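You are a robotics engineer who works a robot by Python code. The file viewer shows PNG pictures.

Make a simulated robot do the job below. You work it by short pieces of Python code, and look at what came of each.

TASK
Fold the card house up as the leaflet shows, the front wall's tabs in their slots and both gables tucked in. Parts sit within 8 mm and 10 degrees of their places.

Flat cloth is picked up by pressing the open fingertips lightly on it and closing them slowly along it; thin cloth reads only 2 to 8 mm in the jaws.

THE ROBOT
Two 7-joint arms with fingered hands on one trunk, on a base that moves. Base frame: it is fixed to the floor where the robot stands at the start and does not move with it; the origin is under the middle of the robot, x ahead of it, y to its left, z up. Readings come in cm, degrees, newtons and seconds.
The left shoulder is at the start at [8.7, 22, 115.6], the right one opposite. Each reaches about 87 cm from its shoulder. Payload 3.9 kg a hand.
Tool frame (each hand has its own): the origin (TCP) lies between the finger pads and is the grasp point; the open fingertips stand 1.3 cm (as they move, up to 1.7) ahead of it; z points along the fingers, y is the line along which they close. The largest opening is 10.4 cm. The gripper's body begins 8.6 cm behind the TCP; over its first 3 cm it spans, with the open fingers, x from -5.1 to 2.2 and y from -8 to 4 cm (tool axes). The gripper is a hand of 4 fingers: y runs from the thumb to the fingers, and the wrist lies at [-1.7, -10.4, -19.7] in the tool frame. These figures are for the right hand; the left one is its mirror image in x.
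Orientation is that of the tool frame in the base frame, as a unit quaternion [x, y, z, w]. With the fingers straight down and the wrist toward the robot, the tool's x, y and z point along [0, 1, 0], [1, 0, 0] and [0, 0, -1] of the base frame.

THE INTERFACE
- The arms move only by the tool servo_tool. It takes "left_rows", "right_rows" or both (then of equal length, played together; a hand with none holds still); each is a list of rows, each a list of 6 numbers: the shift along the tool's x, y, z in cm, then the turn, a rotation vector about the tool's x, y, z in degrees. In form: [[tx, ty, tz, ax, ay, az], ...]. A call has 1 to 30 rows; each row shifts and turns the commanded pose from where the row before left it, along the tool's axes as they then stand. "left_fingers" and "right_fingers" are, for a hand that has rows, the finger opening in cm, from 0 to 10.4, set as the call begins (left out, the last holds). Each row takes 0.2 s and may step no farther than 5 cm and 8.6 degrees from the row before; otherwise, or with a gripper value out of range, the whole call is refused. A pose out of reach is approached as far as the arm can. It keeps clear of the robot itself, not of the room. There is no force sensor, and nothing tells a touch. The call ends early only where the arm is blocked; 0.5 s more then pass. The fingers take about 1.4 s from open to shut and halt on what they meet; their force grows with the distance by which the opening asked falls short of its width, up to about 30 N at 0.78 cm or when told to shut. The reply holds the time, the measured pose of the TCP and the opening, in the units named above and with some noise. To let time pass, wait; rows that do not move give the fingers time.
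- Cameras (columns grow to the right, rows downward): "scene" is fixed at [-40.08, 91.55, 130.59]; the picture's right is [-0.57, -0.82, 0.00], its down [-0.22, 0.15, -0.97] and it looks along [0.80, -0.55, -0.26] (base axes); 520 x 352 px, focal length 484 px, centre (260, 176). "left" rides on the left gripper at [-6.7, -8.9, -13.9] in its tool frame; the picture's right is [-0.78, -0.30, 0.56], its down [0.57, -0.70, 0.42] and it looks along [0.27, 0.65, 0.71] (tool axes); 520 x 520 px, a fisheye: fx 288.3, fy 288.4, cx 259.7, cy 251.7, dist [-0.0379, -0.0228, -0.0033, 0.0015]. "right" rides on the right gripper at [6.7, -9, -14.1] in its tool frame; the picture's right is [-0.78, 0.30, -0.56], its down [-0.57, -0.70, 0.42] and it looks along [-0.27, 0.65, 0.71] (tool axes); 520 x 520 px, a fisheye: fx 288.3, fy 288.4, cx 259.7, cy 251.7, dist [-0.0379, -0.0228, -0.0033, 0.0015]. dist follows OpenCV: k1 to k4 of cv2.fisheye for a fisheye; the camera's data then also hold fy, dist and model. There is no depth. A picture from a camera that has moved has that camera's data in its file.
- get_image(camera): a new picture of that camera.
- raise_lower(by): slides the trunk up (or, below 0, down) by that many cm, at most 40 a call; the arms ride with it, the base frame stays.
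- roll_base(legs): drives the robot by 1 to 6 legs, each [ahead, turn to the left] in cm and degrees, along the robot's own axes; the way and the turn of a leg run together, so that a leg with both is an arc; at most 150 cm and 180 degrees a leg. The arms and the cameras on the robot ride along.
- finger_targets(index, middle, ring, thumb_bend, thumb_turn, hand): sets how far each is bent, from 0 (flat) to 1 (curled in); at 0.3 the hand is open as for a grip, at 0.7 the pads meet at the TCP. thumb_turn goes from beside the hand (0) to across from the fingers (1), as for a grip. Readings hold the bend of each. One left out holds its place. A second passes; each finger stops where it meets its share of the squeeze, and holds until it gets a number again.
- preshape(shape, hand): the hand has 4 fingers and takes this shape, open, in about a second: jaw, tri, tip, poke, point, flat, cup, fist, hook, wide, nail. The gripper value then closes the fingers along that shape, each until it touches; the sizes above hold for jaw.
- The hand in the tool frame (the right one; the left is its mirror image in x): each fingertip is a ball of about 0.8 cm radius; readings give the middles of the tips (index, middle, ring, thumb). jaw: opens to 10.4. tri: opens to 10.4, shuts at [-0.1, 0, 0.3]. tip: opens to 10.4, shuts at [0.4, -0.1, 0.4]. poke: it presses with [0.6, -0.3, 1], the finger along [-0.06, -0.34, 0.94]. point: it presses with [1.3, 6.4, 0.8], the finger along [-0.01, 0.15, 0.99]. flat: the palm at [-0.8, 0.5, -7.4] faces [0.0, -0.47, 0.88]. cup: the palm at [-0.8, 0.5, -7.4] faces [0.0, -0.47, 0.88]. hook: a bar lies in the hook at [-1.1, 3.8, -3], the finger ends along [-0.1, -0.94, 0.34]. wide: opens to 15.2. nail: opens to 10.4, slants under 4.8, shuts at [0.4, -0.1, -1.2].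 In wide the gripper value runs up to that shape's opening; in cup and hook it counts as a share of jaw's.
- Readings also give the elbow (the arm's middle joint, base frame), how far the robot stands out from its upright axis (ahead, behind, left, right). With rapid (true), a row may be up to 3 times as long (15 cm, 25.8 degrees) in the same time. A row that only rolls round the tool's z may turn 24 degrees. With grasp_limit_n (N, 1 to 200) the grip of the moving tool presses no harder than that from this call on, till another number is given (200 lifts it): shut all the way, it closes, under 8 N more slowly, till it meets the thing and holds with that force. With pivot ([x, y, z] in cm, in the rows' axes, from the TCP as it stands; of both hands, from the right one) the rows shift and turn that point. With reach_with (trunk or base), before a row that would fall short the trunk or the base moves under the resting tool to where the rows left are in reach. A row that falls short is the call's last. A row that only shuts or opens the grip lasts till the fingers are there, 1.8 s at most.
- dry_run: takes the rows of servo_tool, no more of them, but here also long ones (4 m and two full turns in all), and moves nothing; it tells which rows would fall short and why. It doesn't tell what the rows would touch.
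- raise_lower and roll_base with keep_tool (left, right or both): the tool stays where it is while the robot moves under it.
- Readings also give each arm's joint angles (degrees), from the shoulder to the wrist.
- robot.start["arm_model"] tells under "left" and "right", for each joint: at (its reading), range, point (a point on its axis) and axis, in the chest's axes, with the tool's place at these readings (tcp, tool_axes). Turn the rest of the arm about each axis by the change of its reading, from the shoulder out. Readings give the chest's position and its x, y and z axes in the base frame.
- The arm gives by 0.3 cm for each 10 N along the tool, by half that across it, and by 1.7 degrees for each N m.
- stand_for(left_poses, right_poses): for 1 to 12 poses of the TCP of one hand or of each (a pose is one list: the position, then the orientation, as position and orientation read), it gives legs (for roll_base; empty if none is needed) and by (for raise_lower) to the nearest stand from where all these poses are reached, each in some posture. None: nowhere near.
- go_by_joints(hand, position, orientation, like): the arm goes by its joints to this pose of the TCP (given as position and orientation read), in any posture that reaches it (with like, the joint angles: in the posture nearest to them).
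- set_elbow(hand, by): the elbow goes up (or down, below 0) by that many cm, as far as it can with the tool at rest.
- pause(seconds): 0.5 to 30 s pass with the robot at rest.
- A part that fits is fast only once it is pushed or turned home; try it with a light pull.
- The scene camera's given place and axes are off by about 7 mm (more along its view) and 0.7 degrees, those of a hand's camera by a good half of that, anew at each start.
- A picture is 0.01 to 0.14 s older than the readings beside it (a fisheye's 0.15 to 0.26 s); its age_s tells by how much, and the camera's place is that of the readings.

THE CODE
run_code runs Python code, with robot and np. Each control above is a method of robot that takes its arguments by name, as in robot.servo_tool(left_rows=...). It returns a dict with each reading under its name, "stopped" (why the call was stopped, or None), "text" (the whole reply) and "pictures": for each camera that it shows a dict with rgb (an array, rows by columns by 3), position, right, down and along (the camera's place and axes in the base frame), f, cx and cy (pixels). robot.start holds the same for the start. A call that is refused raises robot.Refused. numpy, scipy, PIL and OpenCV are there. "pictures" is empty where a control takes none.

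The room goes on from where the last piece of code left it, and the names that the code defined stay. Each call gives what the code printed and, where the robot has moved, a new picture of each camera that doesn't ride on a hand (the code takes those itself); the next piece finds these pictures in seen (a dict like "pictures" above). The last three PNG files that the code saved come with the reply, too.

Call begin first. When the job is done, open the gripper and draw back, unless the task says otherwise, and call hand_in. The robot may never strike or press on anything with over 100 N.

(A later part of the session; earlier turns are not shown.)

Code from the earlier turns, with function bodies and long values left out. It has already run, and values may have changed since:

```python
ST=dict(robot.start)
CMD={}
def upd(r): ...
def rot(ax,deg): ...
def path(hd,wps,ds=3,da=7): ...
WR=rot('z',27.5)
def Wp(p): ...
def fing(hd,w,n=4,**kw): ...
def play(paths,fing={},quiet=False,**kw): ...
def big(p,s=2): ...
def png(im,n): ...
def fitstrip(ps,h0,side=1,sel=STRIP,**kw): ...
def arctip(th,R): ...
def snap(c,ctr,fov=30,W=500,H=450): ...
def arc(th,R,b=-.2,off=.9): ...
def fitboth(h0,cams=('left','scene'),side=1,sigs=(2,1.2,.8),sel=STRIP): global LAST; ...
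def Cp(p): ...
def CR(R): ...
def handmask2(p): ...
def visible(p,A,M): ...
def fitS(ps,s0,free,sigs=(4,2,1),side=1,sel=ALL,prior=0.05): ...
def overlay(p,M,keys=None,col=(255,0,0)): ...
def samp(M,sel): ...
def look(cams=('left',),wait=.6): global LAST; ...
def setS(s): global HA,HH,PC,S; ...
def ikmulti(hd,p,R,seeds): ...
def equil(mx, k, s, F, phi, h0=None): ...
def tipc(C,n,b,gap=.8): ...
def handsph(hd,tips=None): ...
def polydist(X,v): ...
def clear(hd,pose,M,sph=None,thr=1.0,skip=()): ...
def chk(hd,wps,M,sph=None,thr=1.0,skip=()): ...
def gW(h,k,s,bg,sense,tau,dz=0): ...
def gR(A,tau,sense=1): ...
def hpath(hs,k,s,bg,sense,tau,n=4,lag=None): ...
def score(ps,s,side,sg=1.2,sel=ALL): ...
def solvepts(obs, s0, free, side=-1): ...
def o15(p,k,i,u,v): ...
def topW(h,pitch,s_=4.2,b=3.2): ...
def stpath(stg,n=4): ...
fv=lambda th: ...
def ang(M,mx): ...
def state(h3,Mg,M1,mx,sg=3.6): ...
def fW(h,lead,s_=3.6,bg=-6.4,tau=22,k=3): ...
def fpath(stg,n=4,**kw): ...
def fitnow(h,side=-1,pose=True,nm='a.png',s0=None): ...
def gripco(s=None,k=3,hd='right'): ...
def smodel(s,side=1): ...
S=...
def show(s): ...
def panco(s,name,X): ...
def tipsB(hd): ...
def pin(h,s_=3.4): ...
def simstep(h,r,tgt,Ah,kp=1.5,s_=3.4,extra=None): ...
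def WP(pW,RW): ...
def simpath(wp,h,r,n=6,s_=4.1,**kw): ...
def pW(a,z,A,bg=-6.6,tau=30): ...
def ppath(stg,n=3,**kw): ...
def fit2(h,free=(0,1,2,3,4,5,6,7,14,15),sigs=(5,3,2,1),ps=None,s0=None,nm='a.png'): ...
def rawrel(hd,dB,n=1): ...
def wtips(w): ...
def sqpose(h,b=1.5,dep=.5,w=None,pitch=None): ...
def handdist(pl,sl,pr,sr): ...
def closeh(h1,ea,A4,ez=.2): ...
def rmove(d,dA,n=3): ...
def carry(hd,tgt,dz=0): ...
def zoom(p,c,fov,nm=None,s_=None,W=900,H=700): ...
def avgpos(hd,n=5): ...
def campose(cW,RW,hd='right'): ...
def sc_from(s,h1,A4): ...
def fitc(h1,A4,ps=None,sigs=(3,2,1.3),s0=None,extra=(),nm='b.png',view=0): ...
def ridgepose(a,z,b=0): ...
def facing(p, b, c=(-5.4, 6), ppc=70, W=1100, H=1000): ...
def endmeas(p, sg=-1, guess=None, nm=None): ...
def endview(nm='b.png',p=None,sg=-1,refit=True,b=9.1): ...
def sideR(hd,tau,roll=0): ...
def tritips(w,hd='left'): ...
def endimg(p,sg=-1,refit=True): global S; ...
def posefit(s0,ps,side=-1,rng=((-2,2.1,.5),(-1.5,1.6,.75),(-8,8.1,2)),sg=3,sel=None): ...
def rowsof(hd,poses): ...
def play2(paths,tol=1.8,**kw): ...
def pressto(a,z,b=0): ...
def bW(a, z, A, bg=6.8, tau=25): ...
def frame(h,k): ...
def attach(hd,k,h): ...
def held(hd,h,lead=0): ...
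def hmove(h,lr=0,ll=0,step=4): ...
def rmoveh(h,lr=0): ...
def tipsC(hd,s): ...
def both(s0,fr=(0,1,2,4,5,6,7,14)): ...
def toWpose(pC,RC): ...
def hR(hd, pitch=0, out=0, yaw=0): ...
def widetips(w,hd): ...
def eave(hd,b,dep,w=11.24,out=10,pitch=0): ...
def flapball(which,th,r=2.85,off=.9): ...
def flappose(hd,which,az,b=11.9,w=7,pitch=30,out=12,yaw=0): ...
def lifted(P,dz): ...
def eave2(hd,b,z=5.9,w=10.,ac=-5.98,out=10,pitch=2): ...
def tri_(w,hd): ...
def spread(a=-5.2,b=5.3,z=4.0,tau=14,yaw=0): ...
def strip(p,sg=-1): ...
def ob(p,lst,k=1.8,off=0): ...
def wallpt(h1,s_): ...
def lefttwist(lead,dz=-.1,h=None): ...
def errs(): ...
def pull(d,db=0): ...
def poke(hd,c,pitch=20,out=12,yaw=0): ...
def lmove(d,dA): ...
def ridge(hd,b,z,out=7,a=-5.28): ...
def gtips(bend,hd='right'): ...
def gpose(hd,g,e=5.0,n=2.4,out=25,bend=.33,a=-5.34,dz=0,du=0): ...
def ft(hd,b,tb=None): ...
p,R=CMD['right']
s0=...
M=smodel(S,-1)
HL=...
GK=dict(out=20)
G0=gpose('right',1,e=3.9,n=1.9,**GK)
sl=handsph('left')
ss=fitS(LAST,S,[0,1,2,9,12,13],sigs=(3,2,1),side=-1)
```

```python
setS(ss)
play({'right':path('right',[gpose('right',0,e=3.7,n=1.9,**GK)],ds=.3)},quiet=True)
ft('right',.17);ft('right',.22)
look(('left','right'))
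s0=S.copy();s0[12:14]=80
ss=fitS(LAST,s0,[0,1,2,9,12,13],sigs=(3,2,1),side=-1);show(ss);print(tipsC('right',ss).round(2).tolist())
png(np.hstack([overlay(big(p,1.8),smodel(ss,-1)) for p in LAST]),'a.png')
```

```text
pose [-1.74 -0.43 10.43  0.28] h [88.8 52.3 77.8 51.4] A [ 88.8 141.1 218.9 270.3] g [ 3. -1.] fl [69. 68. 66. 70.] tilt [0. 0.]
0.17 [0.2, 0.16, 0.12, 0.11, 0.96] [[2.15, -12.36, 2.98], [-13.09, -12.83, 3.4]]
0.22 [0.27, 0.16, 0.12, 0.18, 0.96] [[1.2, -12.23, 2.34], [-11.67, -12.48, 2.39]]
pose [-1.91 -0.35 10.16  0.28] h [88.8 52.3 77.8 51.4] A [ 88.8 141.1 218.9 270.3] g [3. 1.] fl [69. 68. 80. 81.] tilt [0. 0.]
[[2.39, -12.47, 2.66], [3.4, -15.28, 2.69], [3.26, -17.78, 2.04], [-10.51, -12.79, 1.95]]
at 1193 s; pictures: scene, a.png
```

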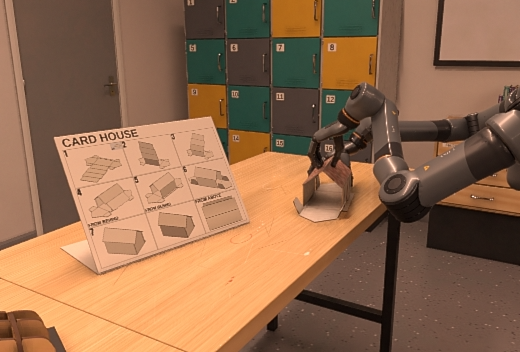

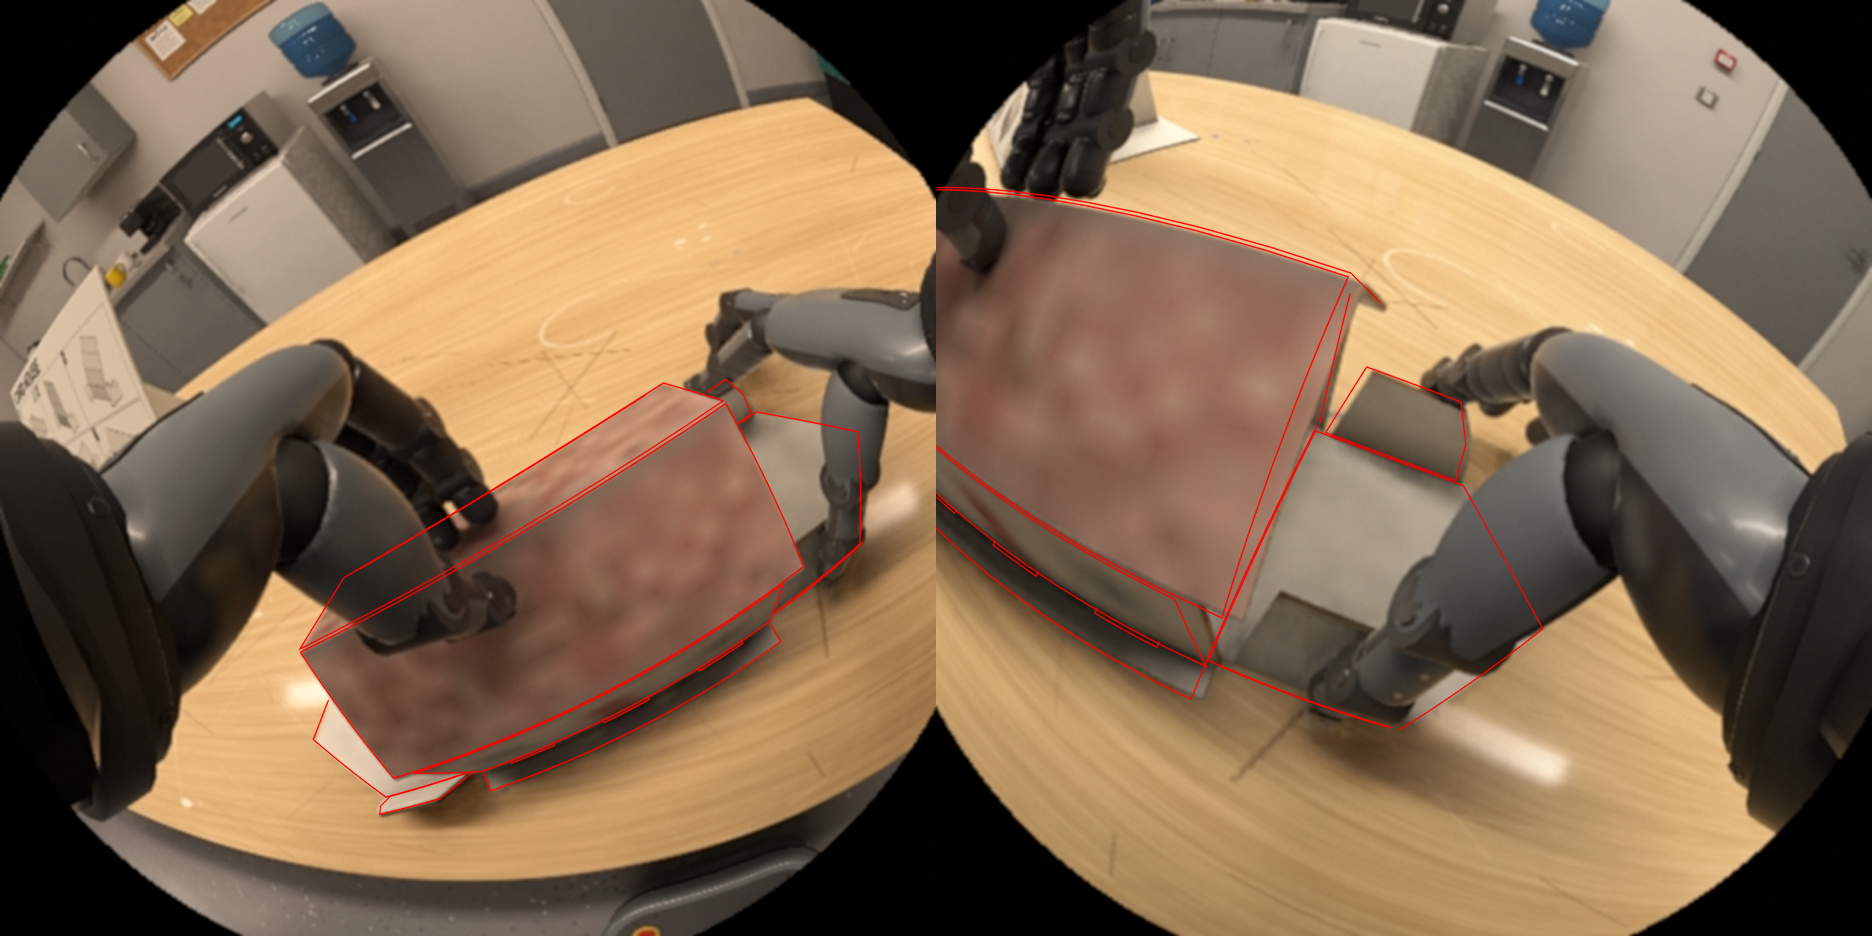

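```python
S[:3]=[-1.76,-.42,10.4];setS(S)
for i in range(8):
    upd(robot.pause(seconds=.5));print(round(ST['time'],1) if 'time' in ST else '',ST['right_bend'],tipsC('right',S)[[0,3]].round(2).tolist())
```

```text
pose [-1.76 -0.42 10.4   0.28] h [88.8 52.3 77.8 51.4] A [ 88.8 141.1 218.9 270.3] g [ 3. -1.] fl [69. 68. 66. 70.] tilt [0. 0.]
 [0.19, 0.16, 0.12, 0.35, 0.96] [[2.09, -12.24, 2.66], [-10.32, -12.34, 1.91]]
 [0.19, 0.16, 0.12, 0.35, 0.96] [[2.09, -12.24, 2.66], [-10.32, -12.34, 1.91]]
 [0.19, 0.16, 0.12, 0.35, 0.96] [[2.09, -12.23, 2.65], [-10.32, -12.33, 1.9]]
 [0.19, 0.16, 0.12, 0.35, 0.96] [[2.09, -12.24, 2.65], [-10.32, -12.34, 1.9]]
 [0.19, 0.16, 0.12, 0.35, 0.96] [[2.08, -12.23, 2.65], [-10.33, -12.33, 1.9]]
 [0.19, 0.16, 0.12, 0.35, 0.96] [[2.09, -12.23, 2.65], [-10.32, -12.33, 1.9]]
 [0.19, 0.16, 0.12, 0.35, 0.96] [[2.09, -12.23, 2.65], [-10.32, -12.33, 1.9]]
 [0.19, 0.16, 0.12, 0.35, 0.96] [[2.09, -12.23, 2.65], [-10.32, -12.33, 1.9]]
at 1197 s; pictures: scene
```

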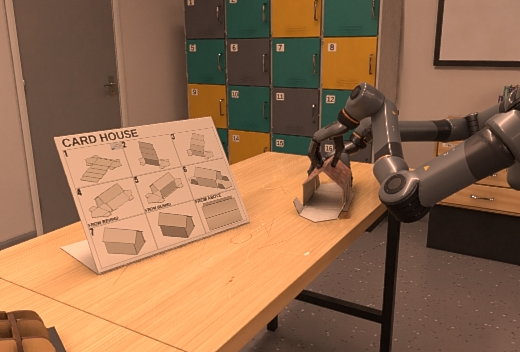

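```python
def shiftC(hd,d,ds=.3):
    p,R=CMD[hd];play({hd:path(hd,[(p+WR@CR(np.eye(3))@np.array(d,float),R)],ds=ds)},quiet=True)
shiftC('right',[-.7,0,.3]);print(ST['right_bend'],tipsC('right',S)[[0,3]].round(2).tolist())
upd(robot.finger_targets(index=.26,hand='right'));print(ST['right_bend'],tipsC('right',S)[[0,3]].round(2).tolist())
for i in range(3):
    upd(robot.pause(seconds=.5));print(ST['right_bend'],tipsC('right',S)[[0,3]].round(2).tolist())
look(('left','right'),wait=0)
s0=S.copy();s0[12:14]=98
ss=fitS(LAST,s0,[0,1,2,9,12,13],sigs=(3,2,1),side=-1);show(ss)
png(np.hstack([overlay(big(p,1.8),smodel(ss,-1)) for p in LAST]),'a.png')
png(np.hstack([zoom(LAST[1],[-.3,-11.5,2],30,W=950,H=700),zoom(LAST[1],[-10.6,-11.5,2],35,W=950,H=700)]),'b.png')
```

```text
[0.23, 0.16, 0.12, 0.35, 0.96] [[0.88, -12.34, 2.73], [-10.6, -12.31, 2.14]]
[0.25, 0.16, 0.12, 0.09, 0.97] [[0.79, -12.19, 2.62], [-10.47, -12.38, 2.04]]
[0.27, 0.16, 0.12, 0.35, 0.97] [[0.62, -12.22, 2.47], [-10.22, -12.24, 2.16]]
[0.27, 0.16, 0.12, 0.35, 0.97] [[0.65, -12.23, 2.47], [-10.2, -12.25, 2.16]]
[0.27, 0.16, 0.12, 0.35, 0.97] [[0.64, -12.24, 2.47], [-10.2, -12.26, 2.16]]
pose [-1.8  -0.35 10.85  0.28] h [88.8 52.3 77.8 51.4] A [ 88.8 141.1 218.9 270.3] g [3. 0.] fl [ 69.  68. 105.  89.] tilt [0. 0.]
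at 1202 s; pictures: scene, a.png, b.png
```

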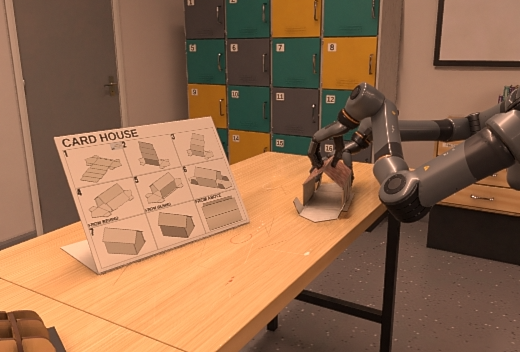

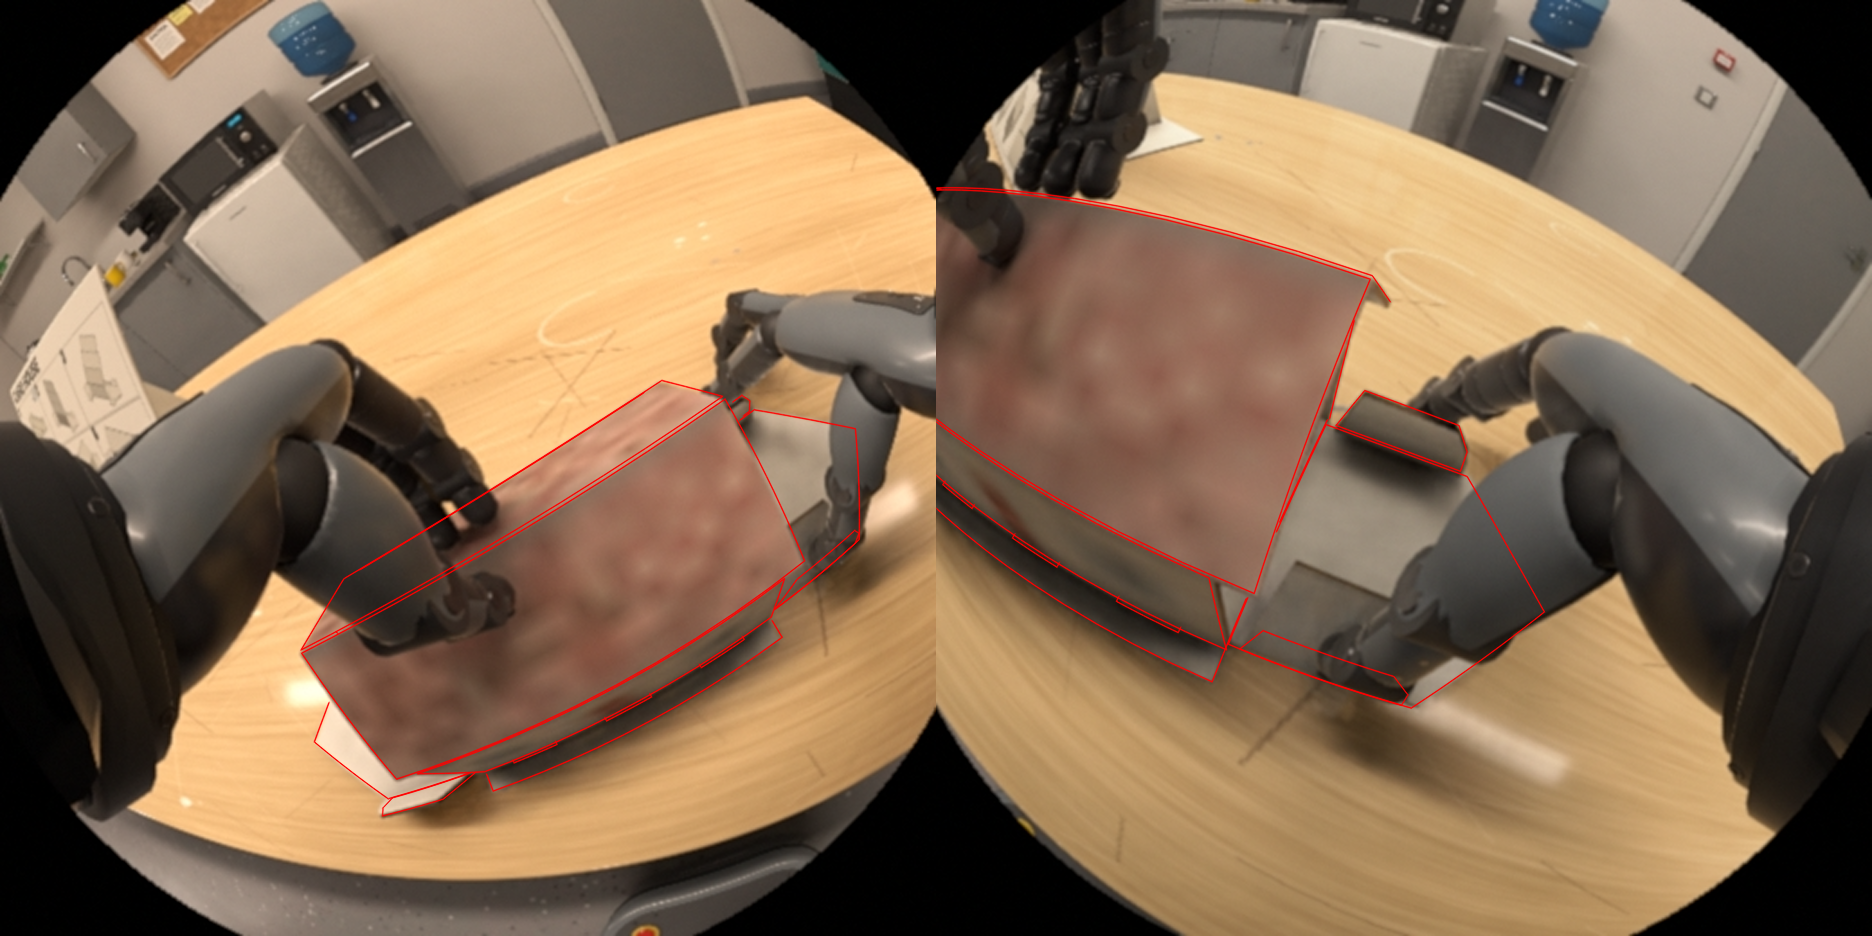

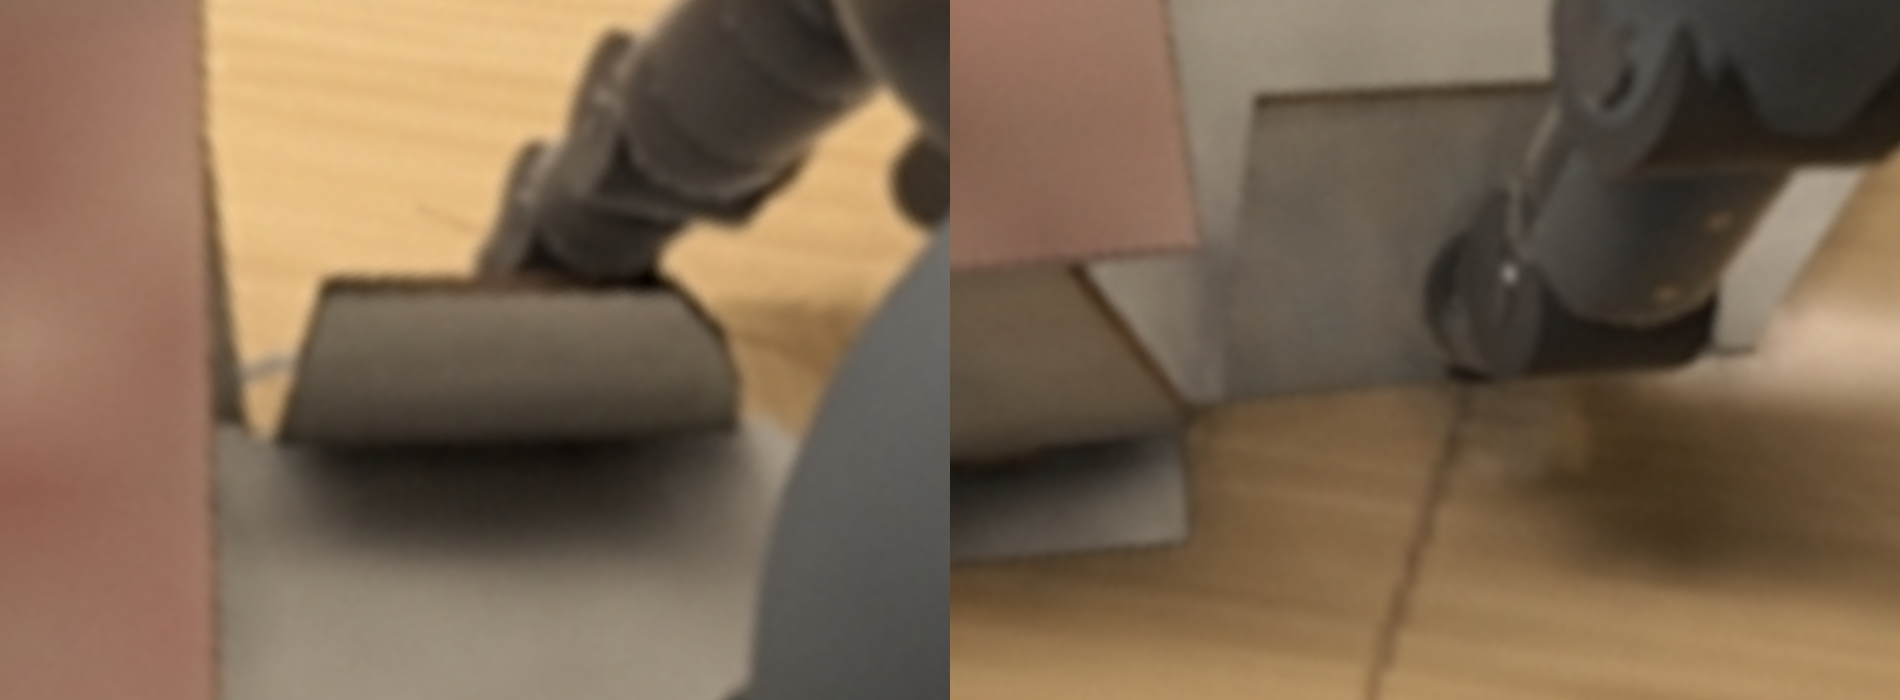

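```python
S[:3]=[-1.78,-.39,10.6];setS(S)
def arcsetup(hd):
    sg=1 if hd=='left' else -1
    p,R=CMD[hd];T=np.array(ST[hd+'_fingertips']);c=p+R@((T[0]+T[3])/2);ax=WR@CR(np.eye(3));o=Wp(Cp([0,sg*8.55,0]));o[2]=85.17
    def f(g,lean=0):
        c2=o+rot(ax[:,0],sg*g)@(c-o);Q=rot(ax[:,0],-sg*lean);return (c2+Q@(p-c),Q@R)
    return f
arc=arcsetup('right')
play({'right':path('right',[arc(g,g*.17) for g in (6,12,18,25)],ds=.4,da=2)})
print(ST['right_bend'],tipsC('right',S)[[0,3]].round(2).tolist(),errs())
look(('left','right'))
s0=S.copy();s0[12:14]=[103,118];s0[9]=23
ss=fitS(LAST,s0,[0,1,2,9,12,13],sigs=(4,3,2,1),side=-1);show(ss)
png(np.hstack([overlay(big(p,1.8),smodel(ss,-1)) for p in LAST]),'a.png')
```

```text
pose [-1.78 -0.39 10.6   0.28] h [88.8 52.3 77.8 51.4] A [ 88.8 141.1 218.9 270.3] g [ 3. -1.] fl [69. 68. 66. 70.] tilt [0. 0.]
right W [ -5.38 -13.22   3.41] err [ 0.2  -0.19 -0.26] 0.3deg w 9.01 q [36, 56, -41, 109, 55, -55, 53] t 1203.6
[0.27, 0.16, 0.12, 0.35, 0.97] [[0.63, -11.17, 3.61], [-9.93, -11.19, 3.25]] {'left': array([-0.15, -0.05,  0.59]), 'right': array([ 0.2 , -0.19, -0.26])}
pose [-2.01 -0.49  9.65  0.28] h [88.8 52.3 77.8 51.4] A [ 88.8 141.1 218.9 270.3] g [ 3. 23.] fl [ 69.  68.  96. 124.] tilt [0. 0.]
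at 1204 s; pictures: scene, a.png
```

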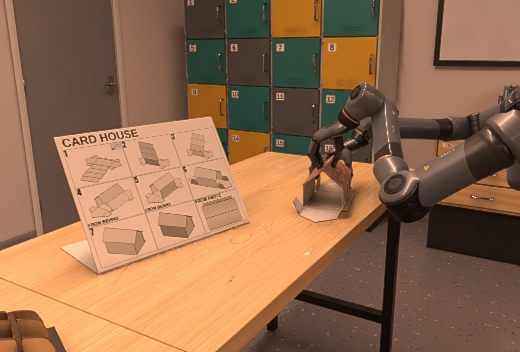

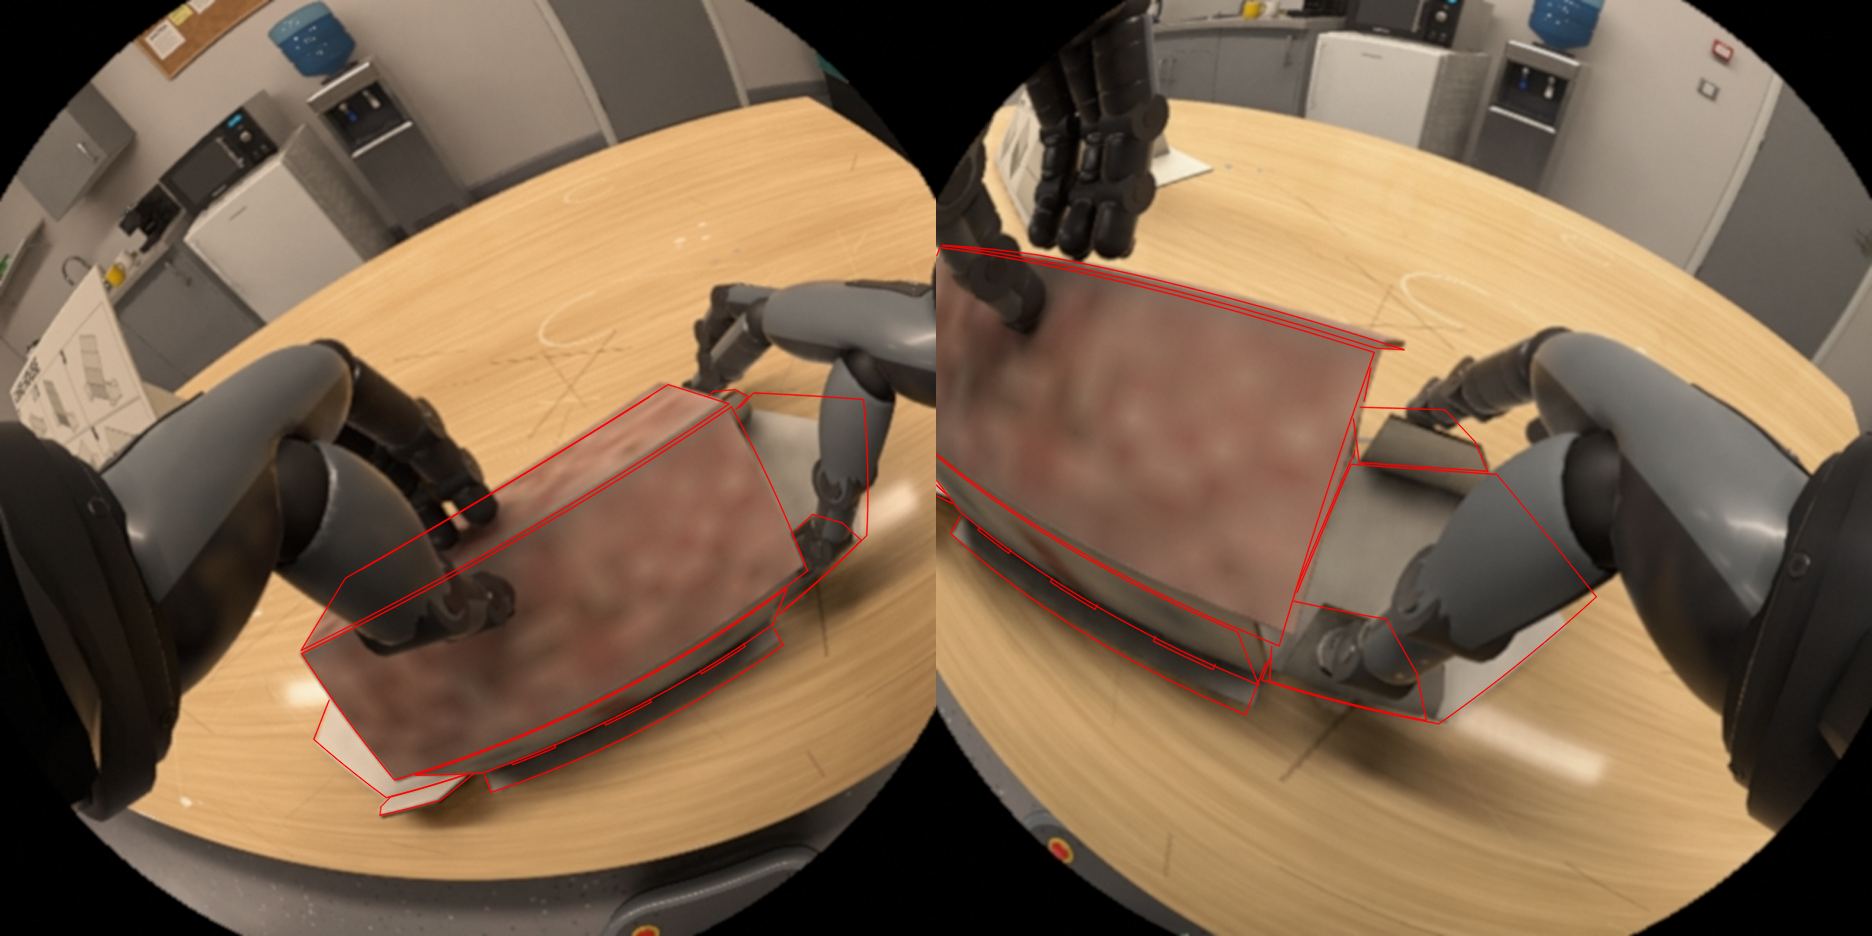

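```python
fing('right',12,3);fing('right',15.2,5)
shiftC('right',[0,-1,5],ds=1.5)
look(('left','right'))
s0=S.copy();s0[12:14]=[76,86];s0[9]=2
ss=fitS(LAST,s0,[0,1,2,9,12,13],sigs=(4,3,2,1),side=-1);show(ss);print(errs())
png(np.hstack([overlay(big(p,1.8),smodel(ss,-1)) for p in LAST]),'a.png')
png(np.hstack([zoom(LAST[1],[-.3,-11.5,2],25,s_=ss,W=950,H=700),zoom(LAST[1],[-10.6,-11.5,2],28,s_=ss,W=950,H=700)]),'b.png')
```

```text
pose [-1.83 -0.37 10.54  0.28] h [88.8 52.3 77.8 51.4] A [ 88.8 141.1 218.9 270.3] g [3. 1.] fl [69. 68. 76. 85.] tilt [0. 0.]
{'left': array([-0.15, -0.05,  0.6 ]), 'right': array([ 0.05, -0.1 , -0.28])}
at 1209 s; pictures: scene, a.png, b.png
```

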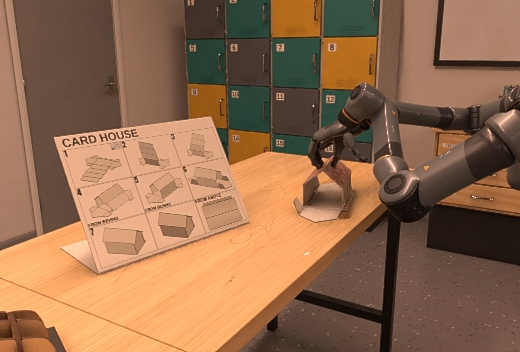

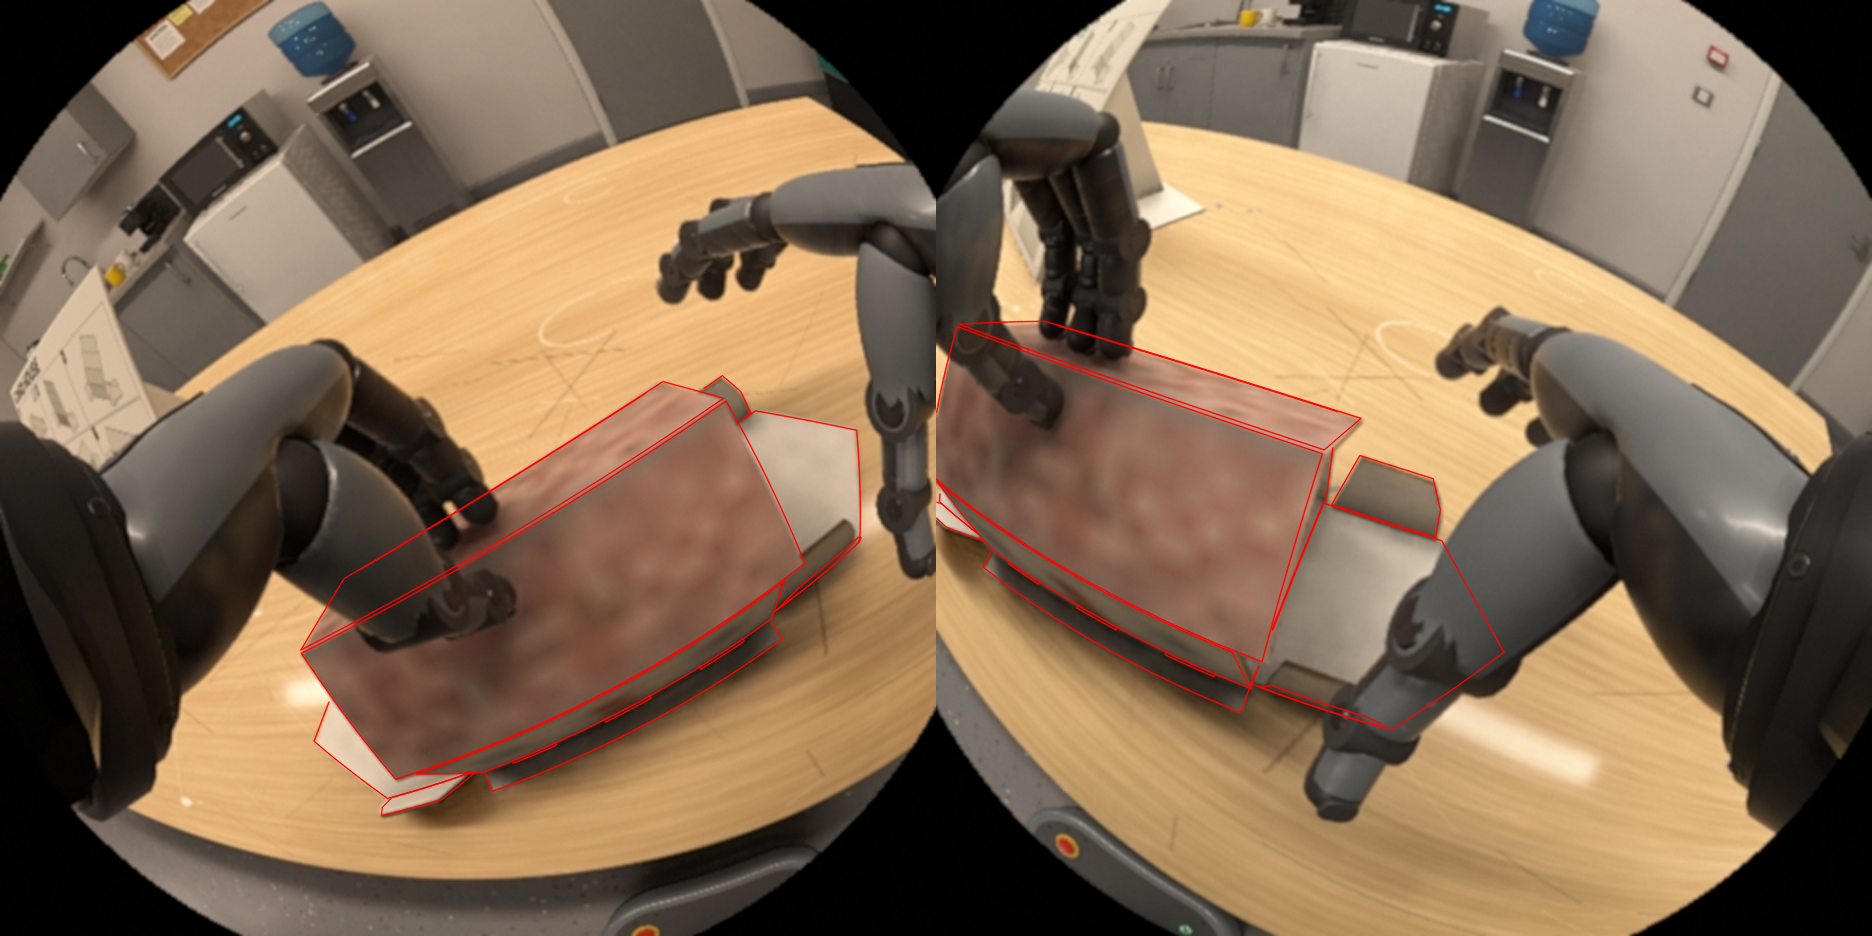

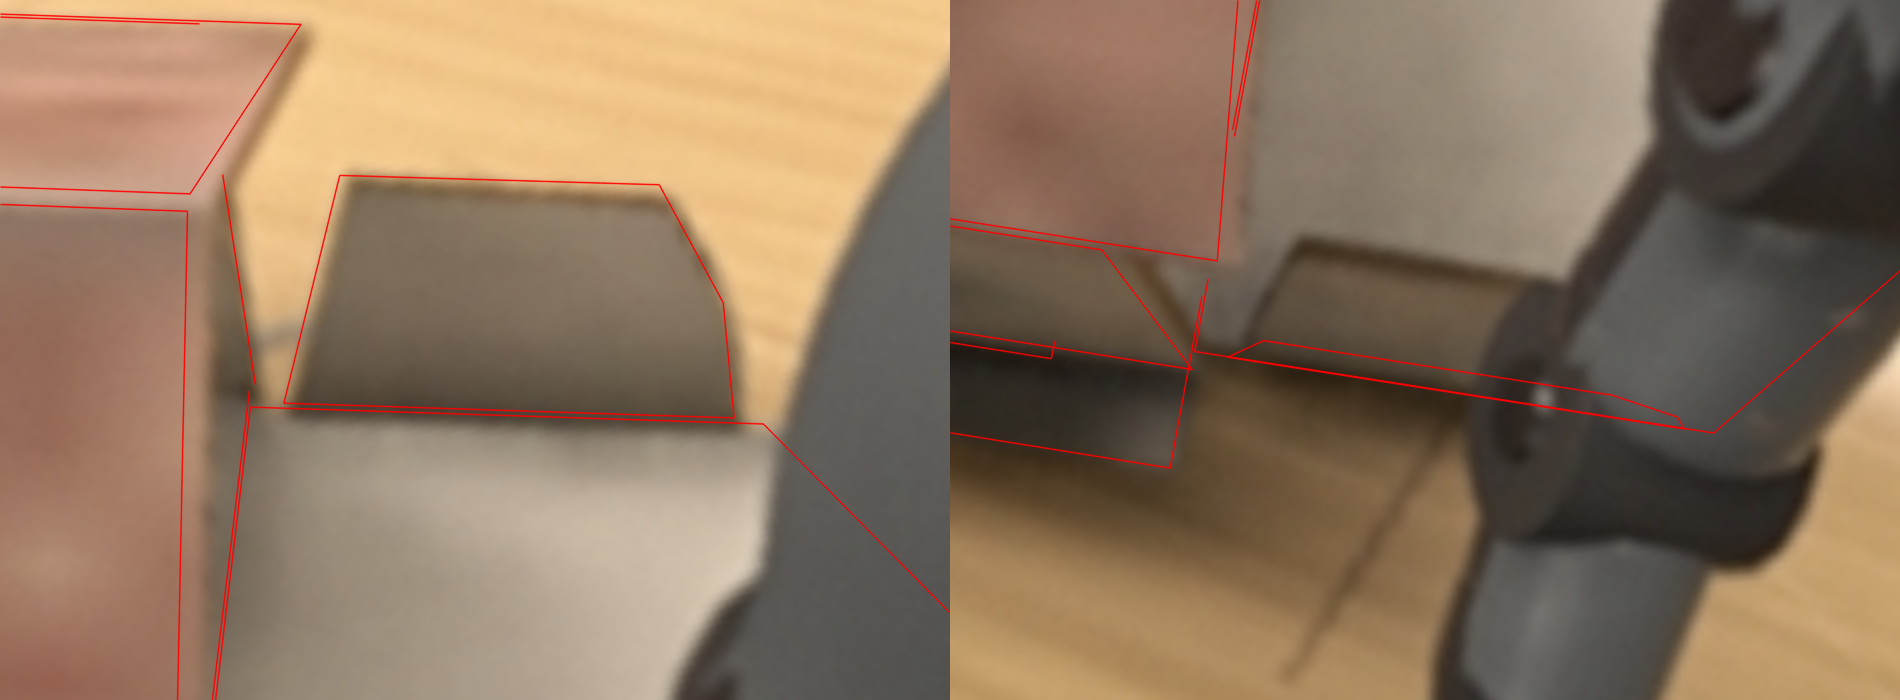

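```python
s0=ss.copy();s0[13]=103
ss=fitS(LAST,s0,[0,1,2,9,12,13],sigs=(3,2,1),side=-1);setS(ss);M=smodel(S,-1)
def inball(which,th,r=2.9,off=.9): return flapball(which,th,r,-off)
upd(robot.preshape(shape='tri',hand='right'));fing('right',7,4)
KI=dict(b=12.2,pitch=5,out=15)
P0=flappose('right','b',(-7.6,2.9),**KI)
seq=[flappose('right','b',inball('f',t),**KI) for t in (108,95,85,75,67,60)]
chk('right',[lifted(P0,5),P0],M);sl=handsph('left');sr=handsph('right');print(min(handdist(HL,sl,ps,sr) for ps in path('right',[lifted(P0,5),P0]+seq)))
play({'right':path('right',[lifted(P0,5)])});play({'right':path('right',[P0],ds=1)},quiet=True)
play({'right':path('right',seq,ds=.4)});print(tipsC('right',S).round(2).tolist())
look(('left','right'))
s0=S.copy();s0[13]=62;s2=fitS(LAST,s0,[0,1,2,9,13],sigs=(3,2,1),side=-1);show(s2)
png(np.hstack([overlay(big(p,1.8),smodel(s2,-1)) for p in LAST]),'b.png')
play({'right':path('right',seq[::-1][1:]+[P0,lifted(P0,3.5)],ds=.7)})
look(('left','right'))
s0=s2.copy();s0[13]=94;ss=fitS(LAST,s0,[0,1,2,9,12,13],sigs=(4,3,2,1),side=-1);show(ss)
png(np.hstack([zoom(LAST[0],[-10.6,-11.5,2],25,s_=ss,W=950,H=700),zoom(LAST[1],[-10.6,-11.5,2],32,s_=ss,W=950,H=700)]),'a.png')
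```

```text
pose [-1.83 -0.38 10.56  0.28] h [88.8 52.3 77.8 51.4] A [ 88.8 141.1 218.9 270.3] g [3. 0.] fl [ 69.  68.  75. 103.] tilt [0. 0.]
clear {} ikerr 0.0 [ 34.  64. -42. 121.  56. -61.  52.]
(np.float64(3.8), 'cam', 'cam')
right W [-11.03 -14.79   8.61] err [ 0.13 -0.09 -0.05] 0.3deg w 7.01 q [38, 66, -38, 123, 61, -66, 52] t 1212.6
right W [-14.7  -15.53   3.76] err [ 0.04 -0.16 -0.13] 0.3deg w 7.13 q [28, 68, -39, 128, 54, -60, 54] t 1217.1
[[-11.18, -11.28, 3.26], [-11.14, -13.39, 2.64], [-15.65, -16.88, 8.2], [-19.9, -12.53, 3.85]]
pose [-1.82 -0.32 11.02  0.28] h [88.8 52.3 77.8 51.4] A [ 88.8 141.1 218.9 270.3] g [3. 1.] fl [69. 68. 75. 62.] tilt [0. 0.]
right W [-11.13 -14.94   6.98] err [ 0.03 -0.24 -0.18] 0.3deg w 7.1 q [37, 65, -40, 122, 60, -64, 52] t 1220.6
pose [-1.87 -0.38 10.4   0.28] h [88.8 52.3 77.8 51.4] A [ 88.8 141.1 218.9 270.3] g [3. 0.] fl [69. 68. 73. 97.] tilt [0. 0.]
at 1221 s; pictures: scene, b.png, a.png
```

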